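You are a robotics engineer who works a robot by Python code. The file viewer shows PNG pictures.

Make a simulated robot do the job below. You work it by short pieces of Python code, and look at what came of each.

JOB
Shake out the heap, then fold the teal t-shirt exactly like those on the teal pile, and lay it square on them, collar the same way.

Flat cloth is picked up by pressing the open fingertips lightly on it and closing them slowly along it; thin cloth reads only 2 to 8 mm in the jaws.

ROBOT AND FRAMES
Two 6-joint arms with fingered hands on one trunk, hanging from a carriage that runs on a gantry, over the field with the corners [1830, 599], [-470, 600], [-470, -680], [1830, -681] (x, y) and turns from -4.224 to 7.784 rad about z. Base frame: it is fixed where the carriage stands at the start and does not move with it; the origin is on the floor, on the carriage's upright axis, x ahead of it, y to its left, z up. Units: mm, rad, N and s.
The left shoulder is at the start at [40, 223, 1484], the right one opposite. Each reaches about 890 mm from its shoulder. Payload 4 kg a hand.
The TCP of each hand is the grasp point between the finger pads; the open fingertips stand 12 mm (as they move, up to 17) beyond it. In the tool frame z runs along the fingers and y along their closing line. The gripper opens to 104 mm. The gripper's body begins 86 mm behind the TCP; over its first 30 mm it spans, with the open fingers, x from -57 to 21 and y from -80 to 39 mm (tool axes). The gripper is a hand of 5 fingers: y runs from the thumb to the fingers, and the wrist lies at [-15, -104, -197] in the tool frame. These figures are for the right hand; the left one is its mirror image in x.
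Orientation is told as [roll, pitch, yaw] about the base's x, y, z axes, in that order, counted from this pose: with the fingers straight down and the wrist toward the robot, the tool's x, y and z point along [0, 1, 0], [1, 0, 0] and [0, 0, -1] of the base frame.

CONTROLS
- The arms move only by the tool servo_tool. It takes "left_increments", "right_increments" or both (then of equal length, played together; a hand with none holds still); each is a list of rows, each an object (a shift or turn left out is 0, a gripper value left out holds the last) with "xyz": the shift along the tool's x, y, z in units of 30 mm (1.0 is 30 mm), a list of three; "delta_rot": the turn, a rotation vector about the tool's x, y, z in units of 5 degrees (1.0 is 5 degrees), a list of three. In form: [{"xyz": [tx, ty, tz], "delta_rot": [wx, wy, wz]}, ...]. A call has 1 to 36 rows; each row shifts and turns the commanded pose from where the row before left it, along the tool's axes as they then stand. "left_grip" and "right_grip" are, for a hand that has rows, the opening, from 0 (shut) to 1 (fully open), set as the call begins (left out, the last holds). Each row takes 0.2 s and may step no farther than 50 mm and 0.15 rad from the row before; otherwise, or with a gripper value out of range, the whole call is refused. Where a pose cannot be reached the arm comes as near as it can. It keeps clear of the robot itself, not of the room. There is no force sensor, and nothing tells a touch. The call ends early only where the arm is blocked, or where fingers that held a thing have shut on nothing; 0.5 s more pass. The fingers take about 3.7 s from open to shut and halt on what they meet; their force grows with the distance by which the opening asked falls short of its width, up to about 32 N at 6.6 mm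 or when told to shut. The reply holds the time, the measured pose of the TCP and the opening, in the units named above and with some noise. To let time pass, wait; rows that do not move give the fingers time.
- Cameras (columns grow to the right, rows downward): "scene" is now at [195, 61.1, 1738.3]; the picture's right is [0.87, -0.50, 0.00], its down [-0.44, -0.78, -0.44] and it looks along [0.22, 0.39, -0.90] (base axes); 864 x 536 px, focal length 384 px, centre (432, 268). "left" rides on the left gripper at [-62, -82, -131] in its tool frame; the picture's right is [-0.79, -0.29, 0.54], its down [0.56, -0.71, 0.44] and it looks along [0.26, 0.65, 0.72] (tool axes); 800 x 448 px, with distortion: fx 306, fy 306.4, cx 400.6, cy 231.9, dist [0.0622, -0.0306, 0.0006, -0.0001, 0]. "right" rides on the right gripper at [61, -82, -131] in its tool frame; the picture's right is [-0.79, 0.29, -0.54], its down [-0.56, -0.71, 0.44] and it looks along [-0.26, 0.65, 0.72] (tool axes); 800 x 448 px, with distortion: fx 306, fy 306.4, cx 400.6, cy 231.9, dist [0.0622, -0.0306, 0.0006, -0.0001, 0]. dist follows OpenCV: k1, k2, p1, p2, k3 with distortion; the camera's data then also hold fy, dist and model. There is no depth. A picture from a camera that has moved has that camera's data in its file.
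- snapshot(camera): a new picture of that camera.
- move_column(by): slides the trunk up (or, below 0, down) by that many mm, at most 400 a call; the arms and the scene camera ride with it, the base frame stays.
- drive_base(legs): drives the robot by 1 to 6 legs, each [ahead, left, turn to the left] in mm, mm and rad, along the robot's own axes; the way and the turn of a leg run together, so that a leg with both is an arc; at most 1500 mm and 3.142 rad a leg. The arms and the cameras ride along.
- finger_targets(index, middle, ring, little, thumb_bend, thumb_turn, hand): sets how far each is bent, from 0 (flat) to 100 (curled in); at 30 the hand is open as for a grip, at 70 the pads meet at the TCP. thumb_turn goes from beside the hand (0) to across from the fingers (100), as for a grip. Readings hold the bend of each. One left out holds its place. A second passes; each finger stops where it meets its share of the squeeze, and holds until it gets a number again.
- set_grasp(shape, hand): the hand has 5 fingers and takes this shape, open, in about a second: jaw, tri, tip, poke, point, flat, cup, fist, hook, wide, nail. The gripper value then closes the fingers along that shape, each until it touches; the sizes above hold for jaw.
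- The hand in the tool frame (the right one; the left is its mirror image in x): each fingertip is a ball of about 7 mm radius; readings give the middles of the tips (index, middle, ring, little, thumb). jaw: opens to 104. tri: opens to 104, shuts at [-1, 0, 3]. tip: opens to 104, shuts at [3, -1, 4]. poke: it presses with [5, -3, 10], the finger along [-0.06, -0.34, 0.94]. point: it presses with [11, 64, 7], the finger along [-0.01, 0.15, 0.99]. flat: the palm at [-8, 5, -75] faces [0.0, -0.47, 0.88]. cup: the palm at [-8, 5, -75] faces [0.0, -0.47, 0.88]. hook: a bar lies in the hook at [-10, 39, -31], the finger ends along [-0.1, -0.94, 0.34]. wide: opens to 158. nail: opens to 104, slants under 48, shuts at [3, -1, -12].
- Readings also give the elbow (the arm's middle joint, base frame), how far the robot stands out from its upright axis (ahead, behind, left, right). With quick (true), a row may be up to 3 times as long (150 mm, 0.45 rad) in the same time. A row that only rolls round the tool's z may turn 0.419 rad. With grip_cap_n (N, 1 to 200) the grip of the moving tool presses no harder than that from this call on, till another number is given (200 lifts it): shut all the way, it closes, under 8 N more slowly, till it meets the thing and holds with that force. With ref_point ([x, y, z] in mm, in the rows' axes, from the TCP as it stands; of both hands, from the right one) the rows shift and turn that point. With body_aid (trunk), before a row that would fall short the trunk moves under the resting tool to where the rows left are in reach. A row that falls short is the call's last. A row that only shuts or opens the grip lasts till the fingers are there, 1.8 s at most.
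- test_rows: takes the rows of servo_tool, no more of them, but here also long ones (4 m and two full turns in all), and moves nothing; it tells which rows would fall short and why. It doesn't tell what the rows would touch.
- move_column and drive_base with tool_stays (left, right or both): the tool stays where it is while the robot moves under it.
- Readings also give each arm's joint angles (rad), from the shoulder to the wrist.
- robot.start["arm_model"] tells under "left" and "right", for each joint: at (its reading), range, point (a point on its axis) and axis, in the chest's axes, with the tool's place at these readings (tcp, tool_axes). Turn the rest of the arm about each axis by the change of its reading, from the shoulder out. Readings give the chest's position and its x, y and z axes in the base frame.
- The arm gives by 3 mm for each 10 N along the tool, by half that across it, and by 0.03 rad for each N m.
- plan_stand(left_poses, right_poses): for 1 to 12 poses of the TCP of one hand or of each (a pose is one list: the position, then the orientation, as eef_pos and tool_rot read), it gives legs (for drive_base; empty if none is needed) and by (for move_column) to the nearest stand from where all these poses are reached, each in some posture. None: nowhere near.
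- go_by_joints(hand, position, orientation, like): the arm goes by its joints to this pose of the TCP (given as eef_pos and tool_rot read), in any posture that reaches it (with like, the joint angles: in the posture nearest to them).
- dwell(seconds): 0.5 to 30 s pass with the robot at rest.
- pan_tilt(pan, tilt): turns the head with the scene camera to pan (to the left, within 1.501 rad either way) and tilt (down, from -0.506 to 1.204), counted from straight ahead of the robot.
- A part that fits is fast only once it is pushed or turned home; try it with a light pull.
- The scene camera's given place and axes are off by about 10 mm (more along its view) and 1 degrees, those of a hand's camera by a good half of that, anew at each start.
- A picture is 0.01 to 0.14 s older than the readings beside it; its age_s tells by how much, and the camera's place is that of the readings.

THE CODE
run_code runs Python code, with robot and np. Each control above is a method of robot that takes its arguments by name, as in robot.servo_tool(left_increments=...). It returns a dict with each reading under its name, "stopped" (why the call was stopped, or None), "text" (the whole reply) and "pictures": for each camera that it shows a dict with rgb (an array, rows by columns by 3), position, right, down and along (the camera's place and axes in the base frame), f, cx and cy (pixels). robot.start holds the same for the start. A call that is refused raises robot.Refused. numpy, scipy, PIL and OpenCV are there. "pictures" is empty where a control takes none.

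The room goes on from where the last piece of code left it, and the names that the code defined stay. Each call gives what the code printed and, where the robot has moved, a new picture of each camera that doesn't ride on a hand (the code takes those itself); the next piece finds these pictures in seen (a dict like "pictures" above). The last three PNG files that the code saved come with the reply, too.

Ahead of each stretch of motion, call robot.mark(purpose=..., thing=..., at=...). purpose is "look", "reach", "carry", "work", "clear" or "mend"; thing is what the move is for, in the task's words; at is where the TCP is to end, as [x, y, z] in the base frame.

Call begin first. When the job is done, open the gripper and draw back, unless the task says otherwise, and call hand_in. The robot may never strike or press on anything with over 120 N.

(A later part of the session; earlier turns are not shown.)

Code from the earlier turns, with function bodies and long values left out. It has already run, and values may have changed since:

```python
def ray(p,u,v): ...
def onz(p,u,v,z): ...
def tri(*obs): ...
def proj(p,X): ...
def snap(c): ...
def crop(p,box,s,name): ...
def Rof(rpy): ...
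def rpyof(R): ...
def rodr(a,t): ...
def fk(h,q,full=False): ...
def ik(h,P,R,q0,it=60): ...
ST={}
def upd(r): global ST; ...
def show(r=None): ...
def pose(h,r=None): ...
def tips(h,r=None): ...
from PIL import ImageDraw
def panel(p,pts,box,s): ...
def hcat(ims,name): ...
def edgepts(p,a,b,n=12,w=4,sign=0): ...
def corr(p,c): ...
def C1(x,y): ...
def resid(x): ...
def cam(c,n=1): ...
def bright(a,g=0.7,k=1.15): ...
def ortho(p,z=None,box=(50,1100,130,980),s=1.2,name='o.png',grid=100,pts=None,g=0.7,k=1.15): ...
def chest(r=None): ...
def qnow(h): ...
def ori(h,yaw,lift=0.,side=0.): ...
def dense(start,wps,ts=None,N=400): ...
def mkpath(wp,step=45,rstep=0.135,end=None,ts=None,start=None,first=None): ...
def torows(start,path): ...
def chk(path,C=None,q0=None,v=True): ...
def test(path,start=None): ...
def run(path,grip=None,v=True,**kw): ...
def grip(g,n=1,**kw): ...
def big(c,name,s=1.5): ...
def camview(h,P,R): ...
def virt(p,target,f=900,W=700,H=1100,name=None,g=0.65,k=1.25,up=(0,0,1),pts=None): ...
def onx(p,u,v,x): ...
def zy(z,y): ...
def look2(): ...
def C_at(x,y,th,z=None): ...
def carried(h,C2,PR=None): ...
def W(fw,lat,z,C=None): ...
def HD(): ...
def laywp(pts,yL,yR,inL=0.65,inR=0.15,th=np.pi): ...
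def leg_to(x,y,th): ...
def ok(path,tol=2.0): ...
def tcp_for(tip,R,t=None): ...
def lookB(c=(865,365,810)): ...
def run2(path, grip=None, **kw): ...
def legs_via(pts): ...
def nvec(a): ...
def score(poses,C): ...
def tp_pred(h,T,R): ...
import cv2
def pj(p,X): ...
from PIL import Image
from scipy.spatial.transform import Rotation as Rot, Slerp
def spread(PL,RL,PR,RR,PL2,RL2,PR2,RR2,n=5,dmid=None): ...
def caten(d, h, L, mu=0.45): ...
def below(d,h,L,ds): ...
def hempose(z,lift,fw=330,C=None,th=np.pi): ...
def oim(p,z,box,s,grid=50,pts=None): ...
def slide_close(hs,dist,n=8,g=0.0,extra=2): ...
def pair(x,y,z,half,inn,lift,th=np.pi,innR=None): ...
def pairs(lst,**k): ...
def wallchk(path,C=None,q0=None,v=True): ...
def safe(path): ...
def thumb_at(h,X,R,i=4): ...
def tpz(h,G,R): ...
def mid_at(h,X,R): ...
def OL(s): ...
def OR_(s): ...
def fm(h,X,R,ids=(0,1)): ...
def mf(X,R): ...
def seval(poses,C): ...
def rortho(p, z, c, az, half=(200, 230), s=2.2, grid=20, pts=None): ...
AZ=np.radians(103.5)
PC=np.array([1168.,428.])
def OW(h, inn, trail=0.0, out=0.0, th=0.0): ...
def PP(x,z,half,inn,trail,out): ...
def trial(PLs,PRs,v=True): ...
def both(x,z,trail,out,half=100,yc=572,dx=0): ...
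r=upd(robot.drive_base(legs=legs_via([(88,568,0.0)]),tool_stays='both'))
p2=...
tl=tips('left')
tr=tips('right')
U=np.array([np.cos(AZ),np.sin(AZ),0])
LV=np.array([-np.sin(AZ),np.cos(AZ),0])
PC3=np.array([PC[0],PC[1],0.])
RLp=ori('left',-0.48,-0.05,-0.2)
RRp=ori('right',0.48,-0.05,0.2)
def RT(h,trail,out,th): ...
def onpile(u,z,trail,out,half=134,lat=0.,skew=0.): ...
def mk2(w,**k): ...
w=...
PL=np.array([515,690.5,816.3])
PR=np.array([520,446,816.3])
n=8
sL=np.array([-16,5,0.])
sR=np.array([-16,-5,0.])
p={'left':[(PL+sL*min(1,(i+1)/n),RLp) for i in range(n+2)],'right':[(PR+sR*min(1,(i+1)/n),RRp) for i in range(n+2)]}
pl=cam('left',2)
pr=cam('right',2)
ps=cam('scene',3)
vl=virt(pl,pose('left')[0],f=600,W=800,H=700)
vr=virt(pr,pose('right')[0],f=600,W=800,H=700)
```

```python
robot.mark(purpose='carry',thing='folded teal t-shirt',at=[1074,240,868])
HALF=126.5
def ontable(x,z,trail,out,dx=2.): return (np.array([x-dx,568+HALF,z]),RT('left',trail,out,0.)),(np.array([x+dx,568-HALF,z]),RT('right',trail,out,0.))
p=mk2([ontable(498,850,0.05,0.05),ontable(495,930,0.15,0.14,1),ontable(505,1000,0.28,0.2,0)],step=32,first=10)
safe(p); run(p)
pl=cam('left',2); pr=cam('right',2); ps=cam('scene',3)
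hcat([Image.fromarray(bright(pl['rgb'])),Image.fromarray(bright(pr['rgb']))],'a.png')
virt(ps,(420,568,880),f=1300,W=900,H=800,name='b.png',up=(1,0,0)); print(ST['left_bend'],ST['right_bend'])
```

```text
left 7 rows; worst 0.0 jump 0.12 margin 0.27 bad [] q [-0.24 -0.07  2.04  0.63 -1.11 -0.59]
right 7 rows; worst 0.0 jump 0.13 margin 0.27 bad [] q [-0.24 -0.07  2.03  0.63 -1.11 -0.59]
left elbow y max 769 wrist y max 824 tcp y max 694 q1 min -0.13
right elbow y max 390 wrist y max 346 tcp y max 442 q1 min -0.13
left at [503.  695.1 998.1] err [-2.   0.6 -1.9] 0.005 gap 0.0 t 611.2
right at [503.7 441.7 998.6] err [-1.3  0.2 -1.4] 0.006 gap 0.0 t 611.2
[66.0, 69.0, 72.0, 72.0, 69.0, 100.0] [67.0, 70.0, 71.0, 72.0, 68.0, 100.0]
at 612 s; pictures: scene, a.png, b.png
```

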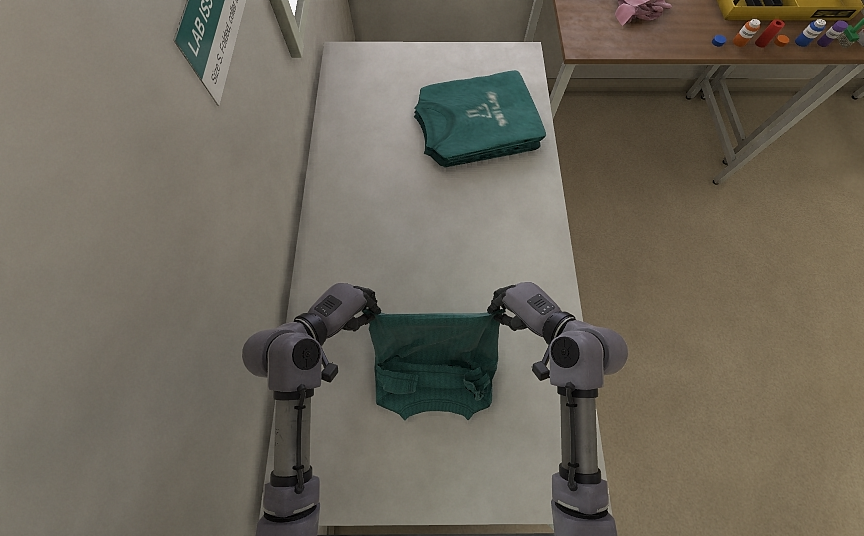

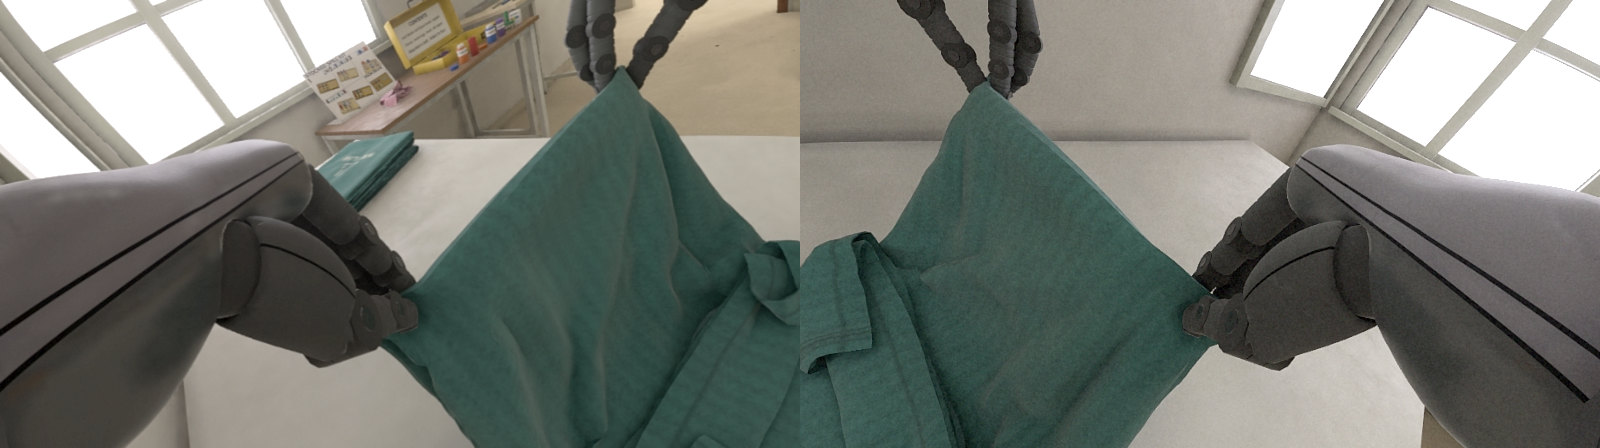

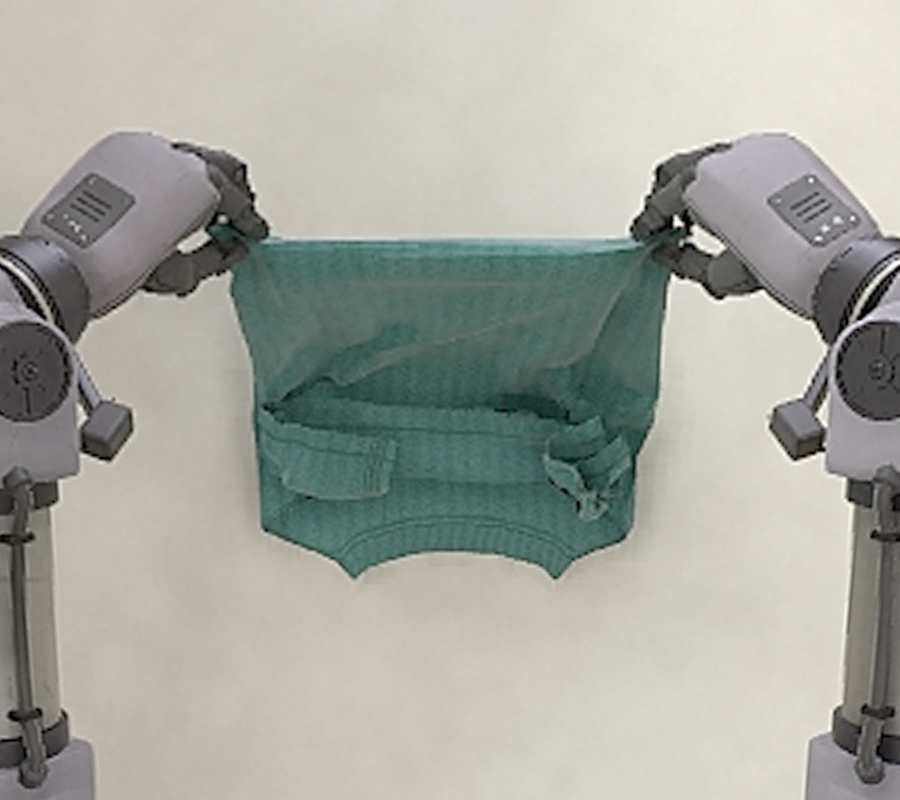

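```python
p=mk2([ontable(540,1100,0.42,0.24,0),ontable(590,1180,0.52,0.27,0),ontable(650,1240,0.6,0.28,0)],step=30,first=16,end=14)
safe(p); run(p)
pl=cam('left',2); pr=cam('right',2); ps=cam('scene',3)
hcat([Image.fromarray(bright(pl['rgb'])),Image.fromarray(bright(pr['rgb']))],'a.png')
virt(ps,(650,568,1050),f=1500,W=900,H=800,name='b.png'); print(ST['left_bend'],ST['right_bend'],ST['stands out'])
```

```text
left 11 rows; worst 0.0 jump 0.07 margin 0.26 bad [] q [ 0.24 -0.01  2.15  0.68 -1.3  -0.37]
right 11 rows; worst 0.0 jump 0.07 margin 0.27 bad [] q [ 0.24 -0.01  2.15  0.68 -1.3  -0.38]
left elbow y max 788 wrist y max 837 tcp y max 695 q1 min -0.06
right elbow y max 368 wrist y max 311 tcp y max 442 q1 min -0.07
left at [ 649.9  694.3 1239.5] err [-0.1 -0.2 -0.5] 0.004 gap 0.0 t 614.5
right at [ 649.5  440.8 1239.8] err [-0.5 -0.7 -0.2] 0.002 gap 0.0 t 614.5
[66.0, 69.0, 72.0, 72.0, 70.0, 100.0] [66.0, 69.0, 71.0, 72.0, 69.0, 100.0] [590.0, 90.0, 320.0, 320.0]
at 615 s; pictures: scene, a.png, b.png
```

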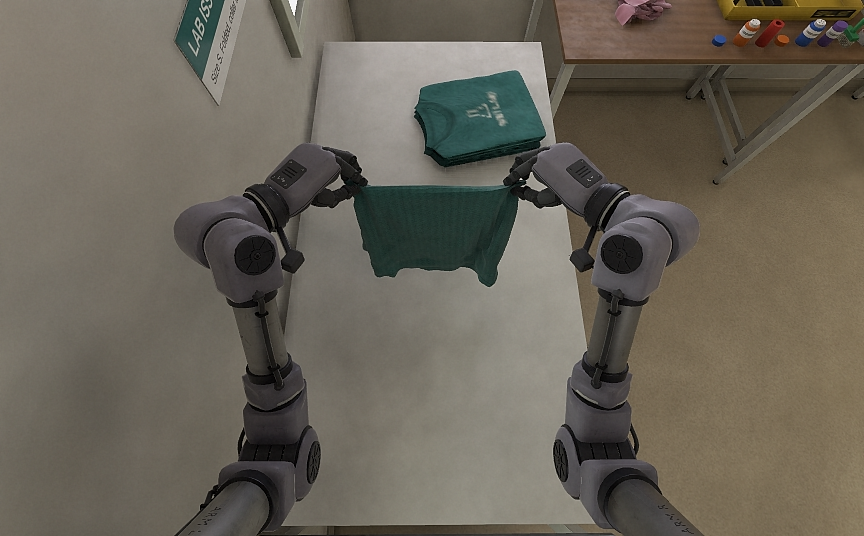

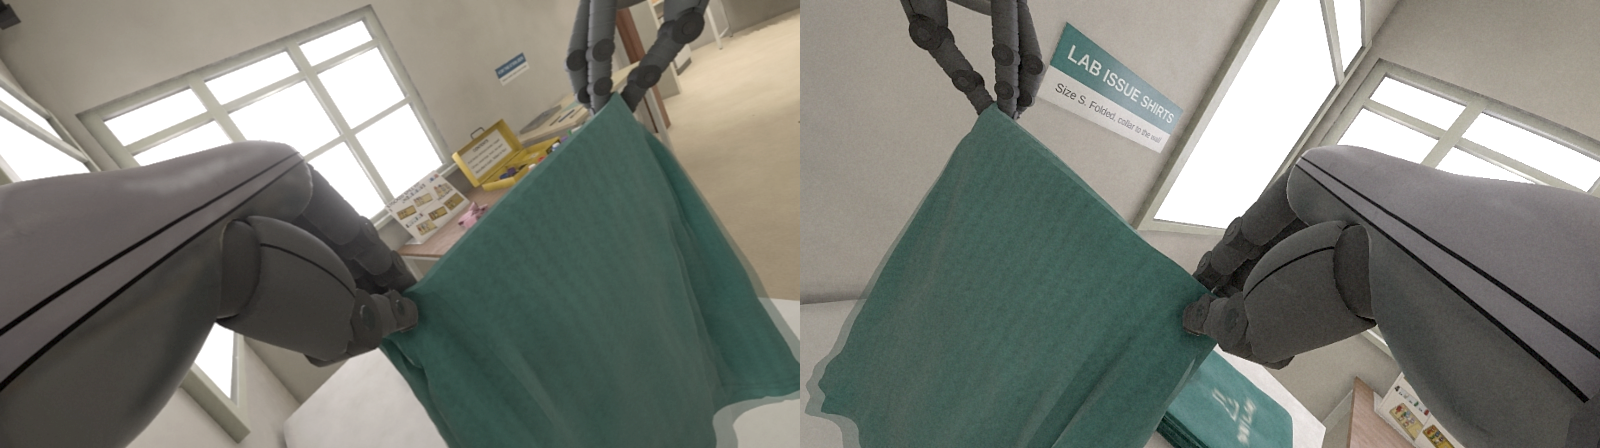

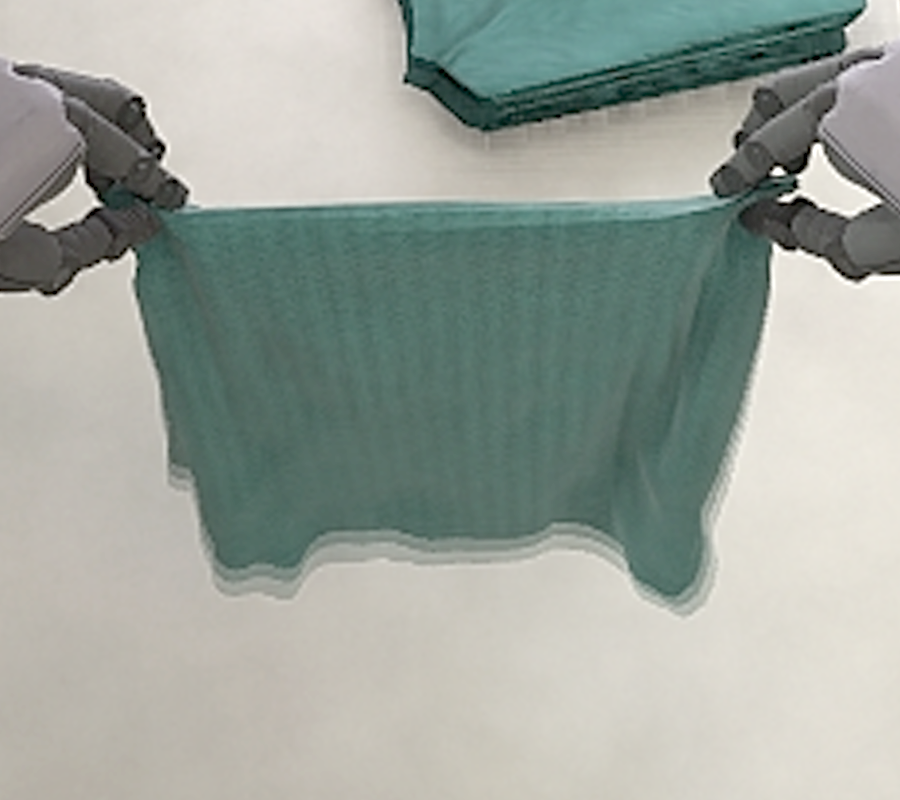

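```python
pl=cam('left',1); pr=cam('right',1); ps=cam('scene',1)
vl=virt(pl,(650,560,1020),f=420,W=800,H=800); vr=virt(pr,(650,576,1020),f=420,W=800,H=800)
hcat([vl['im'],vr['im']],'a.png')
virt(ps,(650,568,1020),f=1700,W=1000,H=800,name='b.png'); print(pl['position'].round(0),pr['position'].round(0))
```

```text
[ 505.  735. 1306.] [ 502.  397. 1309.]
at 616 s; pictures: a.png, b.png
```

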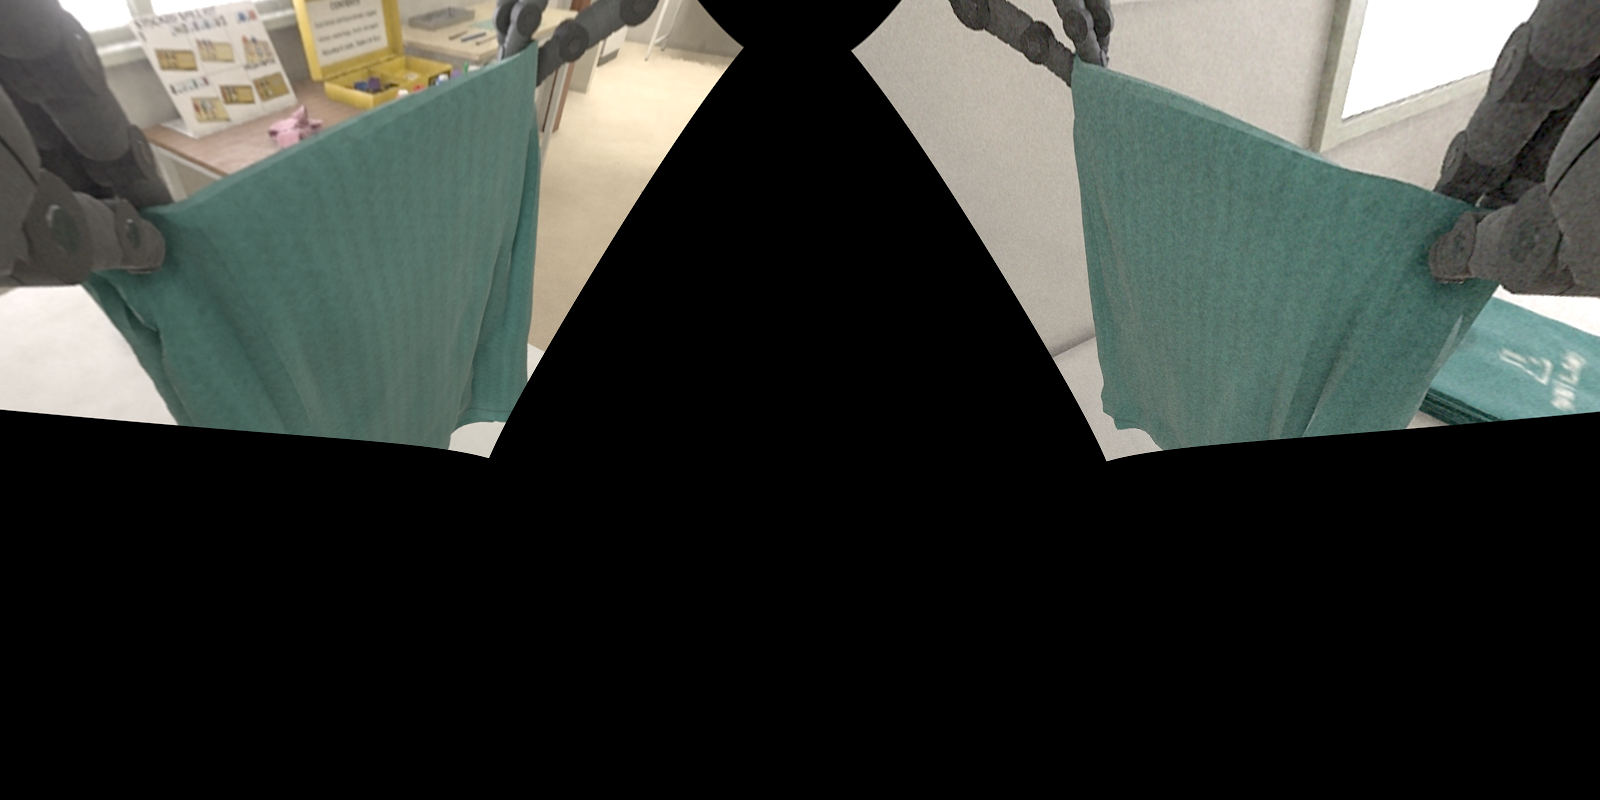

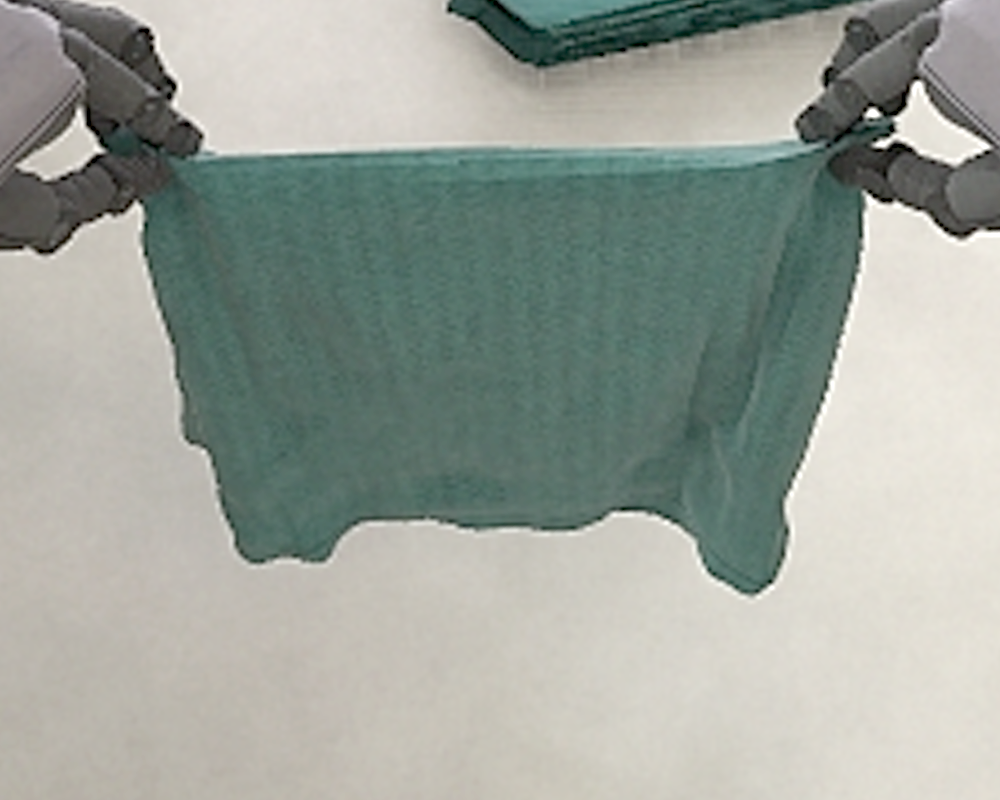

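```python
B=PC3+U*(-160-330); X0=chest()[0][:2].copy(); H0=HD(); d=AZ-H0
ch=B[:2]-X0; Rad=np.linalg.norm(ch)/(2*np.sin(d/2)); f0=np.arctan2(ch[1],ch[0])-d/2
def arc(t): 
    f=f0+d*t; return X0+Rad*np.array([np.sin(f)-np.sin(f0),-(np.cos(f)-np.cos(f0))]),H0+d*t
for t in np.linspace(0,1,11):
    c,h_=arc(t); Rm=np.array([[np.cos(h_),-np.sin(h_)],[np.sin(h_),np.cos(h_)]])
    pts=np.array([[590,170],[420,325],[-90,325],[590,-170],[420,-325],[-90,-325]])@Rm.T+c
    print(round(t,1),c.round(0),round(h_,2),'max y',pts[:,1].max().round(),'max x',pts[:,0].max().round(),'hands',(c+Rm@[552,0]).round(0))
c1,h1=arc(0.5)
legs=legs_via([(c1[0],c1[1],h1),(B[0],B[1],AZ)]); print(np.round(legs,2))
r=upd(robot.drive_base(legs=legs)); print(r.get('stopped')); show()
ps=cam('scene',1)
virt(ps,(1168,428,900),f=1200,W=1000,H=900,name='a.png'); print(ST['left_bend'],ST['right_bend'])
```

```text
0.0 [ 97. 568.] 6.28 max y 893.0 max x 688.0 hands [649. 567.]
0.1 [111. 945.] 5.83 max y 1277.0 max x 717.0 hands [609. 705.]
0.2 [ 287. 1279.] 5.39 max y 1552.0 max x 803.0 hands [631. 848.]
0.3 [ 590. 1504.] 4.94 max y 1664.0 max x 1001.0 hands [714. 966.]
0.4 [ 960. 1575.] 4.49 max y 1735.0 max x 1297.0 hands [ 839. 1037.]
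0.5 [1325. 1480.] 4.04 max y 1752.0 max x 1636.0 hands [ 983. 1047.]
0.6 [1612. 1236.] 3.6 max y 1567.0 max x 1836.0 hands [1117.  993.]
0.7 [1766.  892.] 3.15 max y 1217.0 max x 1858.0 hands [1214.  888.]
0.8 [1756.  515.] 2.7 max y 988.0 max x 1976.0 hands [1256.  750.]
0.9 [1583.  179.] 2.25 max y 744.0 max x 1892.0 hands [1235.  607.]
1.0 [1282.  -48.] 1.81 max y 565.0 max x 1619.0 hands [1154.  488.]
[[-356.67 1867.74   -2.24]
 [-356.67 1867.74   -2.24]]
Traceback (most recent call last):
  File "code238", line 11, in <module>
    r=upd(robot.drive_base(legs=legs)); print(r.get('stopped')); show()
          ~~~~~~~~~~~~~~~~^^^^^^^^^^^
Refused: 1867.7352566065028 is not a number from -1500 to 1500
at 616 s; pictures: none, as the robot has not moved
```

```python
H0=(HD()+np.pi)%(2*np.pi)-np.pi; d=AZ-H0
Rad=np.linalg.norm(ch)/(2*np.sin(d/2)); f0=np.arctan2(ch[1],ch[0])-d/2
for t in np.linspace(0,1,11):
    c,h_=arc(t); Rm=np.array([[np.cos(h_),-np.sin(h_)],[np.sin(h_),np.cos(h_)]])
    pts=np.array([[590,170],[420,325],[-90,325],[590,-170],[420,-325],[-90,-325]])@Rm.T+c
    print(round(t,1),c.round(0),round(h_,2),'max y',pts[:,1].max().round(),'max x',pts[:,0].max().round(),'hands',(c+Rm@[552,0]).round(0))
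c1,h1=arc(0.5)
legs=legs_via([(c1[0],c1[1],h1),(B[0],B[1],AZ)]); print(np.round(legs,2), ST['robot x, y, heading'])
```

```text
0.0 [ 97. 568.] -0.0 max y 893.0 max x 688.0 hands [649. 567.]
0.1 [139. 421.] 0.18 max y 815.0 max x 750.0 hands [683. 519.]
0.2 [207. 283.] 0.36 max y 735.0 max x 819.0 hands [724. 477.]
0.3 [299. 160.] 0.54 max y 655.0 max x 892.0 hands [772. 444.]
0.4 [411.  55.] 0.72 max y 576.0 max x 966.0 hands [825. 420.]
0.5 [540. -28.] 0.9 max y 541.0 max x 1056.0 hands [882. 405.]
0.6 [682. -86.] 1.08 max y 515.0 max x 1166.0 hands [941. 402.]
0.7 [ 832. -118.] 1.26 max y 496.0 max x 1269.0 hands [999. 408.]
0.8 [ 986. -122.] 1.44 max y 485.0 max x 1361.0 hands [1055.  425.]
0.9 [1137.  -99.] 1.63 max y 500.0 max x 1467.0 hands [1107.  452.]
1.0 [1282.  -48.] 1.81 max y 565.0 max x 1619.0 hands [1154.  488.]
[[ 144.14 -754.82    0.9 ]
 [ 144.14 -754.82    0.9 ]] [100.6, 567.7, 0.001]
at 616 s; pictures: none, as the robot has not moved
```

```python
r=upd(robot.drive_base(legs=legs)); print(r.get('stopped')); show()
ps=cam('scene',1)
virt(ps,(1168,428,900),f=1200,W=1000,H=900,name='a.png'); print(ST['left_bend'],ST['right_bend'])
for h in ['left','right']:
    P=pose(h)[0]-PC3; print(h,'u',round(P@U,1),'lat',round(P@LV,1),'z',P[2])
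```

```text
None
time_s 624.4; left_eef_pos [1061.9, 424.7, 1239.7]; left_tool_rot [-0.119, -0.6, 1.173]; left_finger_gap 0.0; right_eef_pos [1310.1, 475.4, 1239.9]; right_tool_rot [0.12, -0.602, 2.372]; right_finger_gap 0.0; robot x, y, heading [1293.7, -90.4, 1.768]; chest position [1295.4, -91.5, 1491.3]; trunk travel left (down, up) [-664.0, 136.0]; 
[66.0, 67.0, 72.0, 72.0, 70.0, 100.0] [66.0, 70.0, 72.0, 72.0, 69.0, 100.0]
left u 21.6 lat 103.9 z 1239.7
right u 12.9 lat -149.2 z 1239.9
at 625 s; pictures: scene, a.png
```

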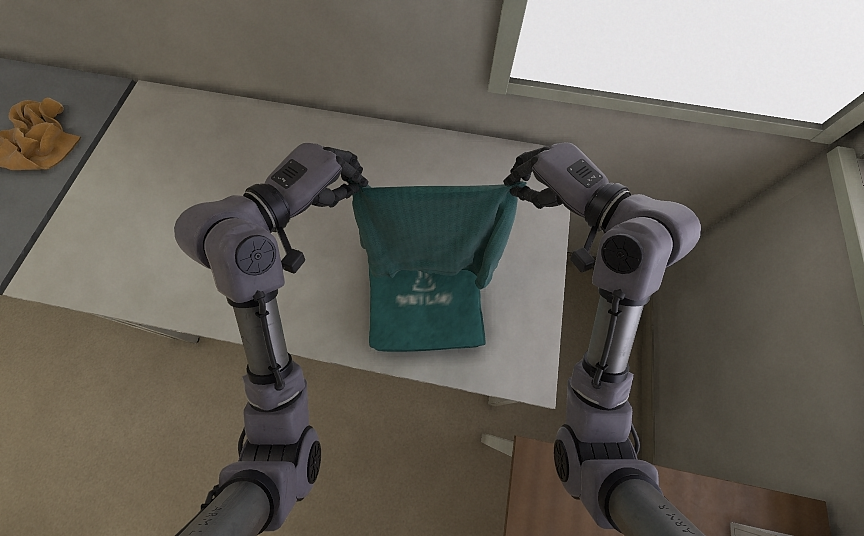

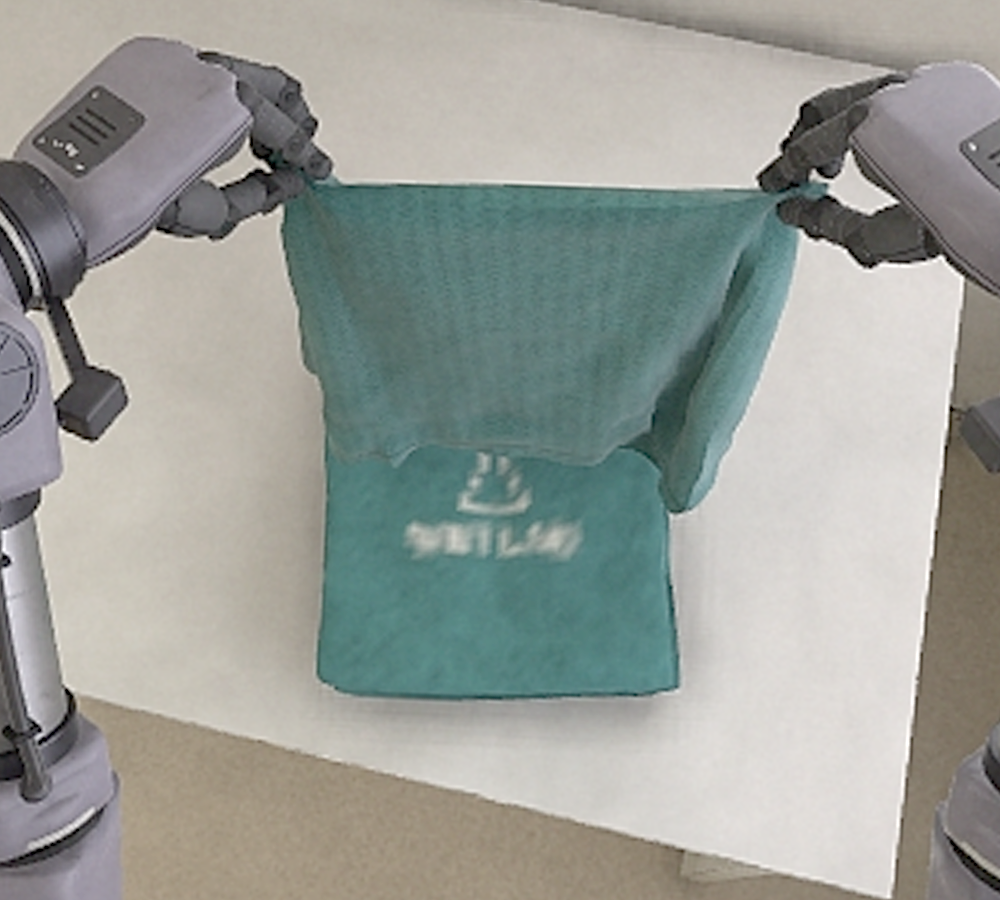

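```python
pl=cam('left',1); pr=cam('right',1); ps=cam('scene',1)
hcat([Image.fromarray(bright(pl['rgb'])),Image.fromarray(bright(pr['rgb']))],'a.png')
v1=virt(ps,(1270,450,1000),f=2400,W=800,H=900)
hcat([v1['im'],rortho(ps,847,PC,AZ,s=1.95)],'b.png')
```

```text
at 626 s; pictures: a.png, b.png
```

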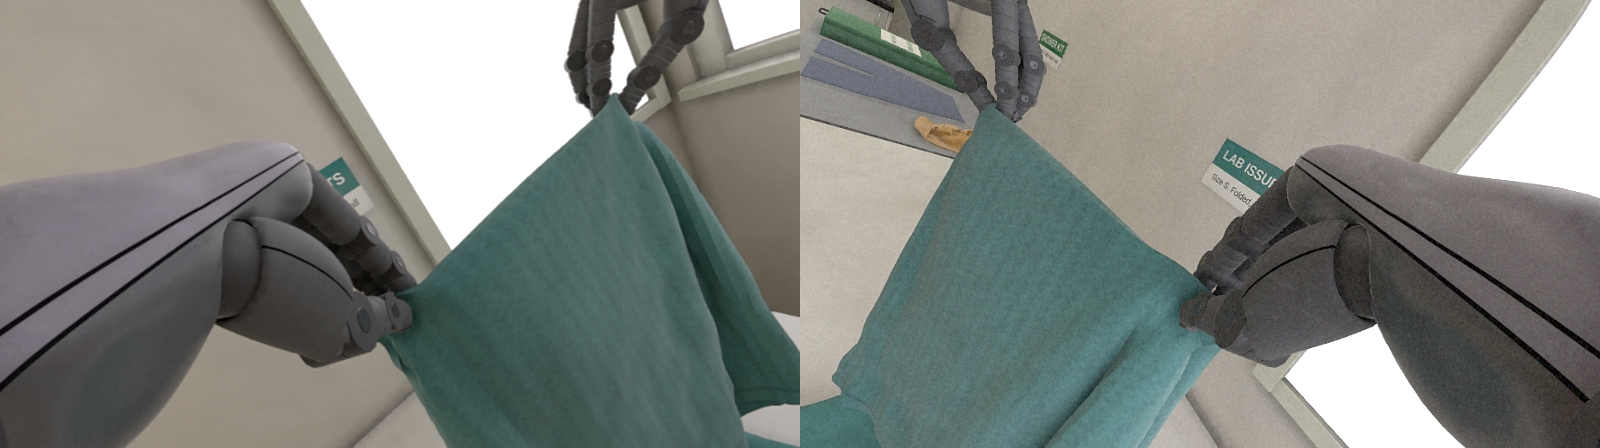

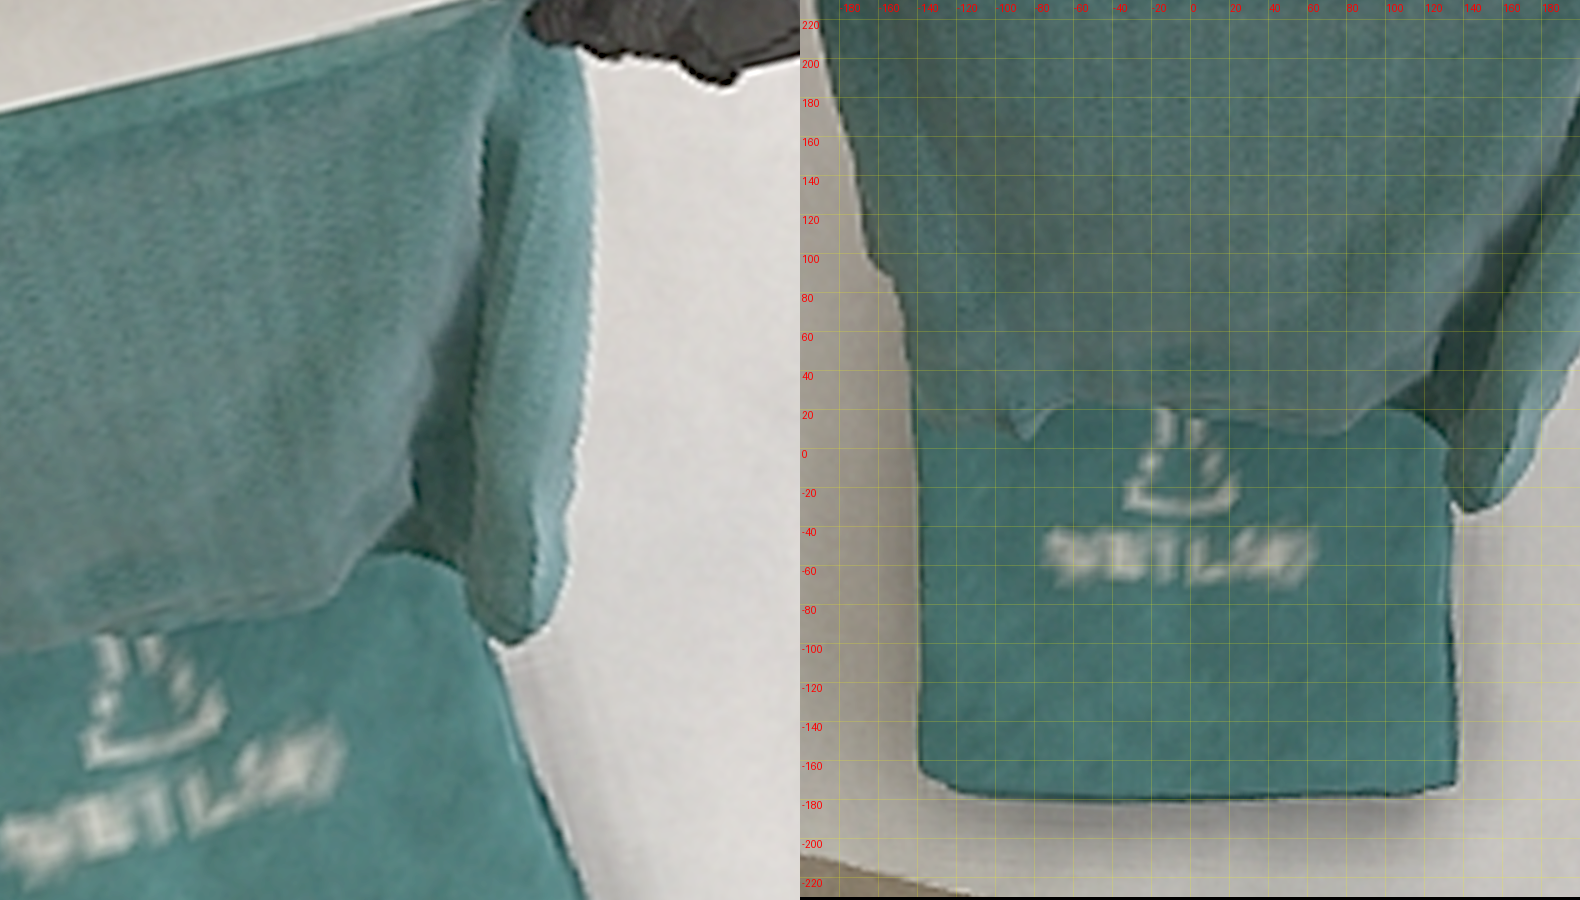

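```python
psA=ps; hA=(pose('left')[0]+pose('right')[0])/2
LAT=1.0
w=[onpile(182,1228,0.6,0.3,HALF,LAT)]
p=mk2(w,step=18,first=6,end=5)
safe(p); run(p)
r=upd(robot.dwell(seconds=1.0))
ps=cam('scene',1); pl=cam('left',1); pr=cam('right',1)
hcat([rortho(psA,847,PC,AZ,half=(200,260),s=1.9),rortho(ps,847,PC+U[:2]*100,AZ,half=(200,260),s=1.9)],'a.png')
hcat([Image.fromarray(bright(pl['rgb'])),Image.fromarray(bright(pr['rgb']))],'b.png')
c=ps['position']-PC3; print('cam u',c@U,'lat',c@LV,c[2],'hands A',(hA-PC3)@U,(hA-PC3)@LV,hA[2])
```

```text
left 12 rows; worst 0.2 jump 0.08 margin 0.38 bad [] q [ 0.63  0.07  1.48  0.83 -1.07 -0.55]
right 12 rows; worst 0.2 jump 0.09 margin 0.36 bad [] q [ 0.68 -0.04  1.39  0.78 -1.08 -0.62]
left elbow y max 120 wrist y max 407 tcp y max 575 q1 min -0.01
right elbow y max 225 wrist y max 534 tcp y max 634 q1 min -0.04
left at [1002.   574.6 1227.7] err [ 0.5 -0.6 -0.3] 0.004 gap 0.0 t 628.4
right at [1247.8  633.6 1227.4] err [ 0.3 -0.7 -0.6] 0.005 gap 0.0 t 628.4
cam u -329.8155390048015 lat -1.0454970395187744 1762.2062541355008 hands A 17.238740195362432 -22.65012884018088 1239.8000000000002
at 629 s; pictures: scene, a.png, b.png
```

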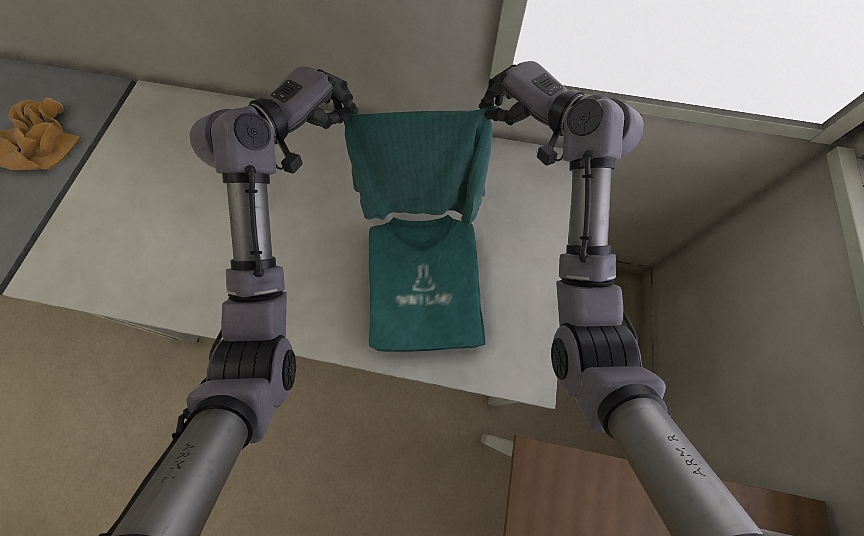

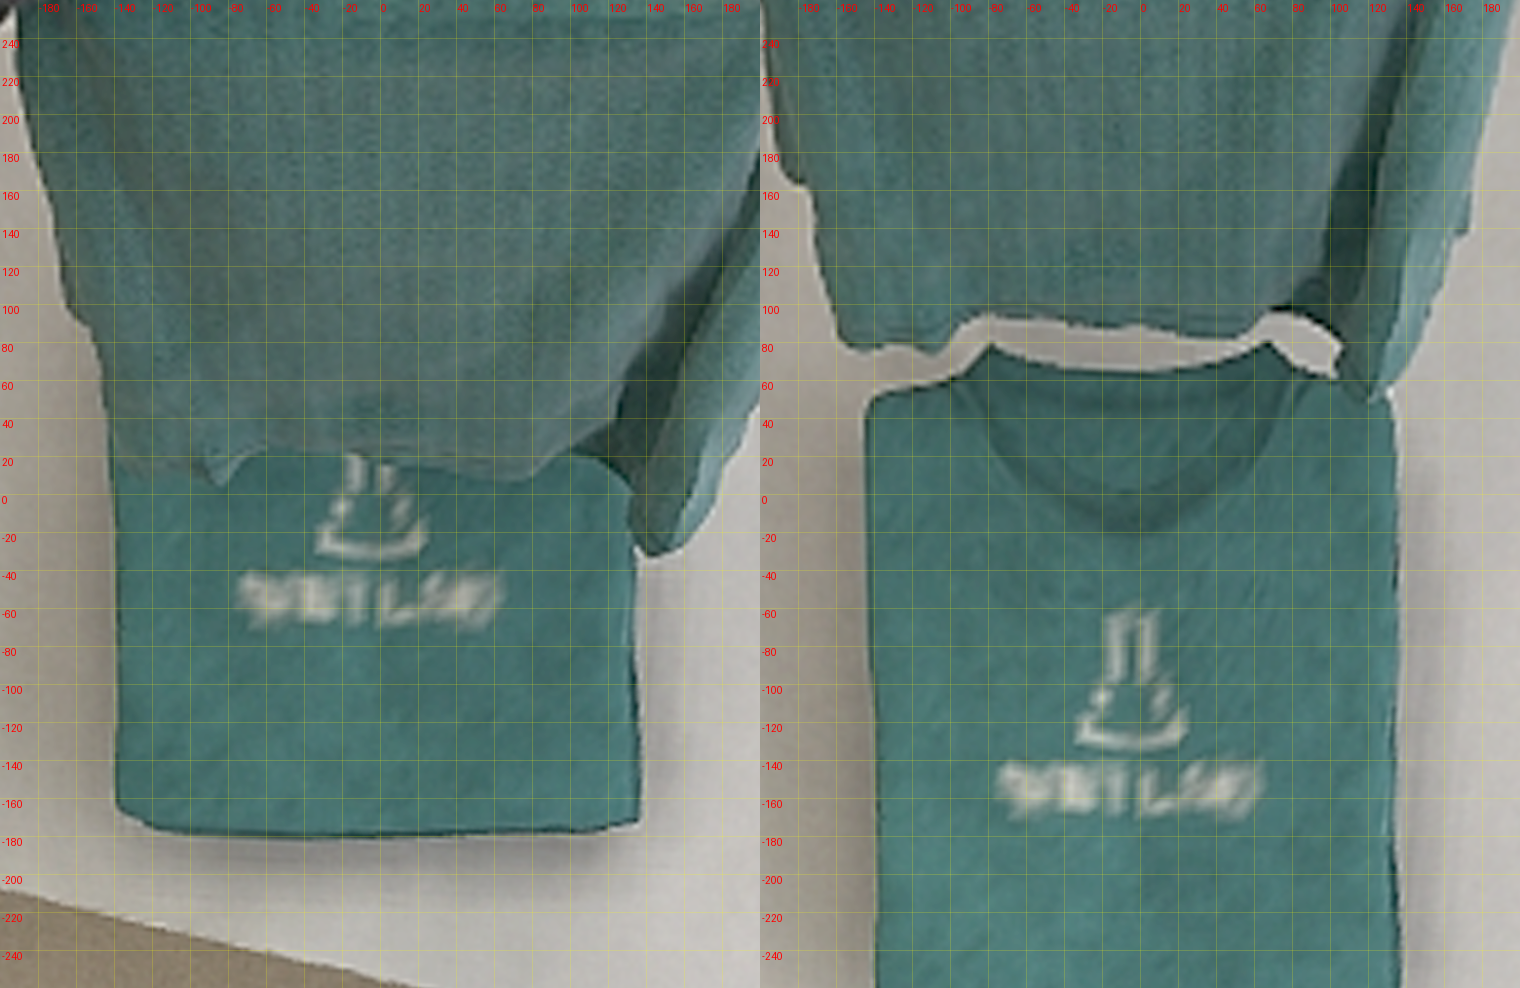

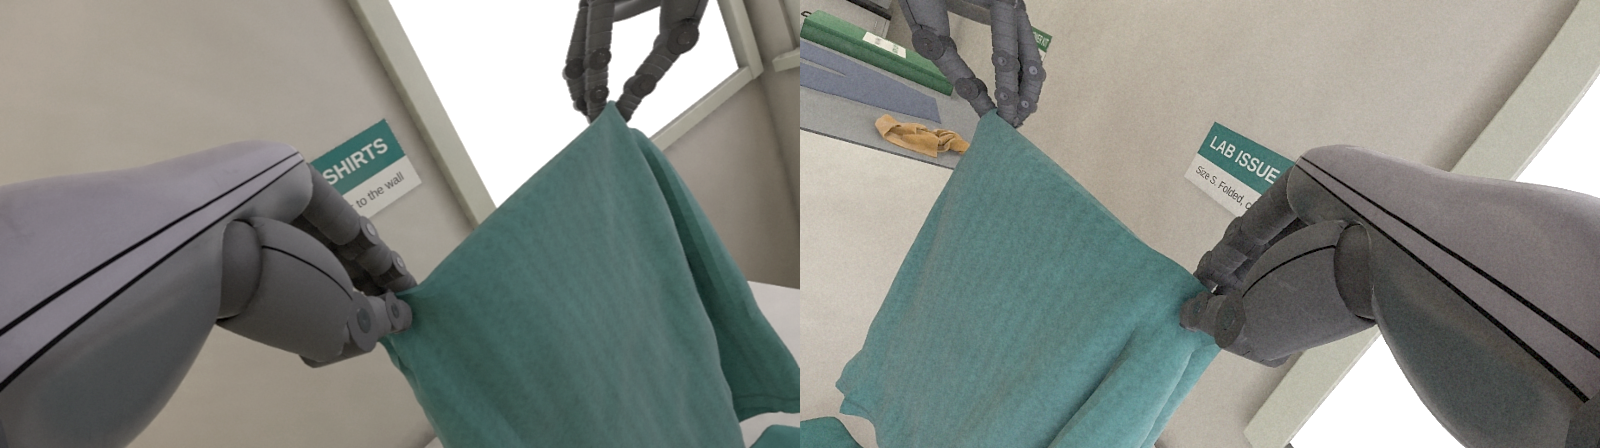

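```python
def vortho(p,u0,s=2.4,lat=(-220,220),zr=(850,1270),grid=20):
    a=np.arange(lat[0],lat[1],1/s); b=np.arange(zr[1],zr[0],-1/s); A,B_=np.meshgrid(a,b)
    Wd=PC3+U*u0-A.ravel()[:,None]*LV+B_.ravel()[:,None]*np.array([0,0,1.])
    uv=proj(p,Wd).astype(np.float32); uv[(Wd-p['position'])@p['along']<30]=-100
    im=Image.fromarray(bright(cv2.remap(p['rgb'],uv[:,0].reshape(A.shape),uv[:,1].reshape(A.shape),cv2.INTER_CUBIC),0.65,1.2)); d=ImageDraw.Draw(im,'RGBA')
    for x in range(lat[0],lat[1],grid): d.line([((x-lat[0])*s,0),((x-lat[0])*s,im.height)],fill=(255,255,0,45)); d.text(((x-lat[0])*s+1,2),str(x),fill=(255,0,0,255))
    for z in range(zr[0]//grid*grid+grid,zr[1],grid): d.line([(0,(zr[1]-z)*s),(im.width,(zr[1]-z)*s)],fill=(255,255,0,45)); d.text((2,(zr[1]-z)*s),str(z),fill=(255,0,0,255))
    return im
ps=cam('scene',4)
vortho(ps,190).save('a.png')
hcat([virt(pl,(1250,640,930),f=700,W=700,H=600)['im'],virt(pr,(990,580,930),f=700,W=700,H=600)['im']],'b.png')
```

```text
at 629 s; pictures: a.png, b.png
```

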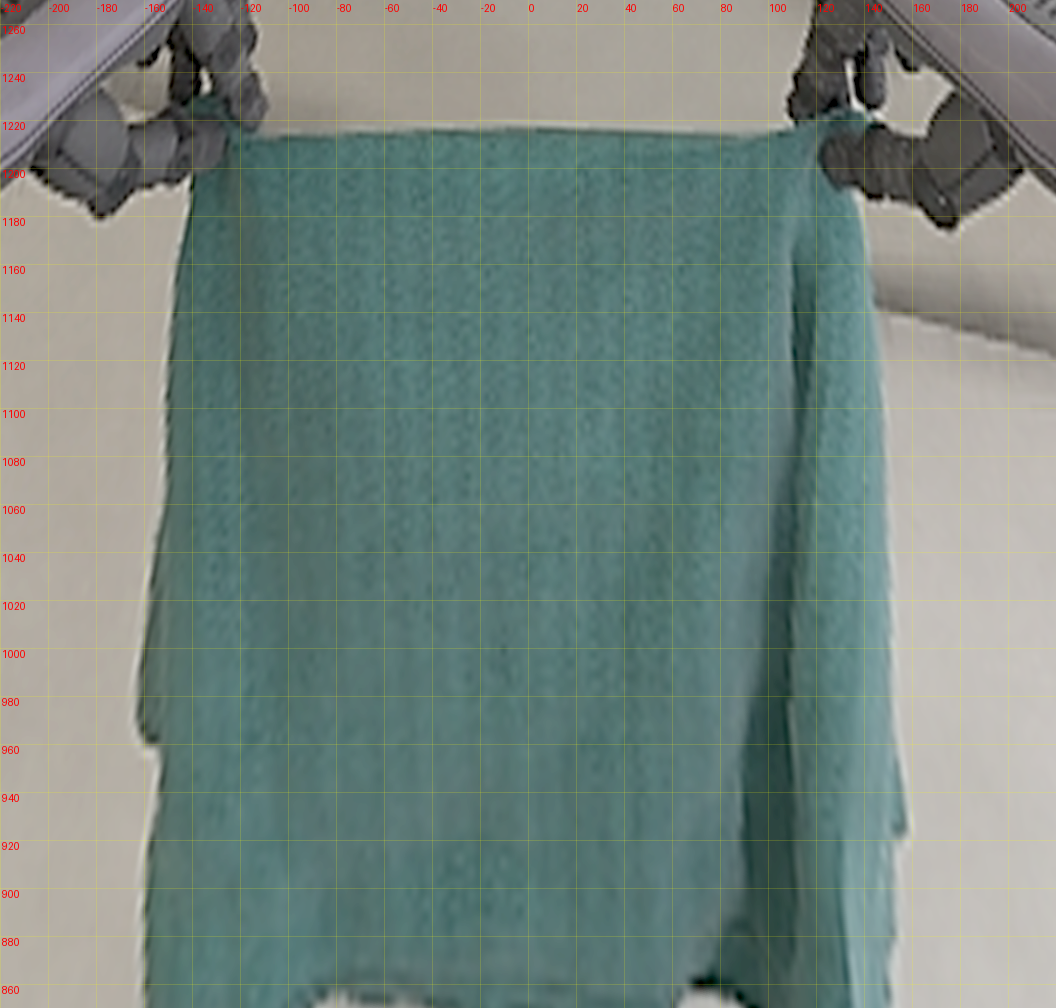

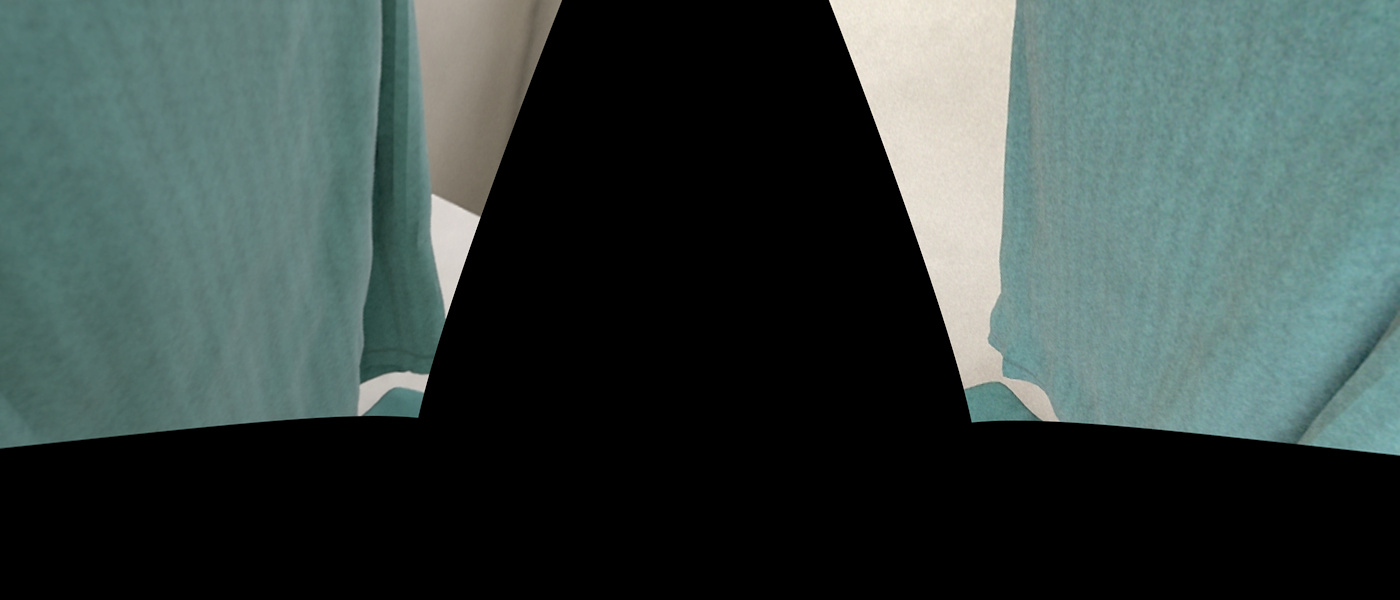

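```python
LAT=1.0
w=[onpile(176,1200,0.6,0.28,HALF,LAT),onpile(164,1173,0.6,0.27,HALF,LAT),onpile(128,1140,0.62,0.25,HALF,LAT),onpile(66,1094,0.64,0.23,HALF,LAT),onpile(-8,1032,0.66,0.21,HALF,LAT),onpile(-55,988,0.68,0.2,HALF,LAT)]
p=mk2(w,step=18,first=7,end=8)
safe(p); run(p)
ps=cam('scene',4); pl=cam('left',2); pr=cam('right',2)
rortho(ps,858,PC,AZ,half=(220,260),s=2.1).save('a.png')
hcat([Image.fromarray(bright(pl['rgb'])),Image.fromarray(bright(pr['rgb']))],'b.png')
```

```text
left 21 rows; worst 0.2 jump 0.05 margin 0.44 bad [] q [-0.2   0.05  1.83  1.03 -0.67 -1.06]
right 21 rows; worst 0.2 jump 0.05 margin 0.33 bad [] q [-0.14 -0.05  1.79  1.   -0.76 -1.12]
left elbow y max 116 wrist y max 405 tcp y max 573 q1 min 0.04
right elbow y max 220 wrist y max 531 tcp y max 632 q1 min -0.07
left at [1057.3  344.6  990.1] err [ 0.4 -0.2  2.1] 0.004 gap 0.0 t 634.2
right at [1304.2  404.4  988.5] err [1.3 0.6 0.5] 0.005 gap 0.0 t 634.2
at 635 s; pictures: scene, a.png, b.png
```

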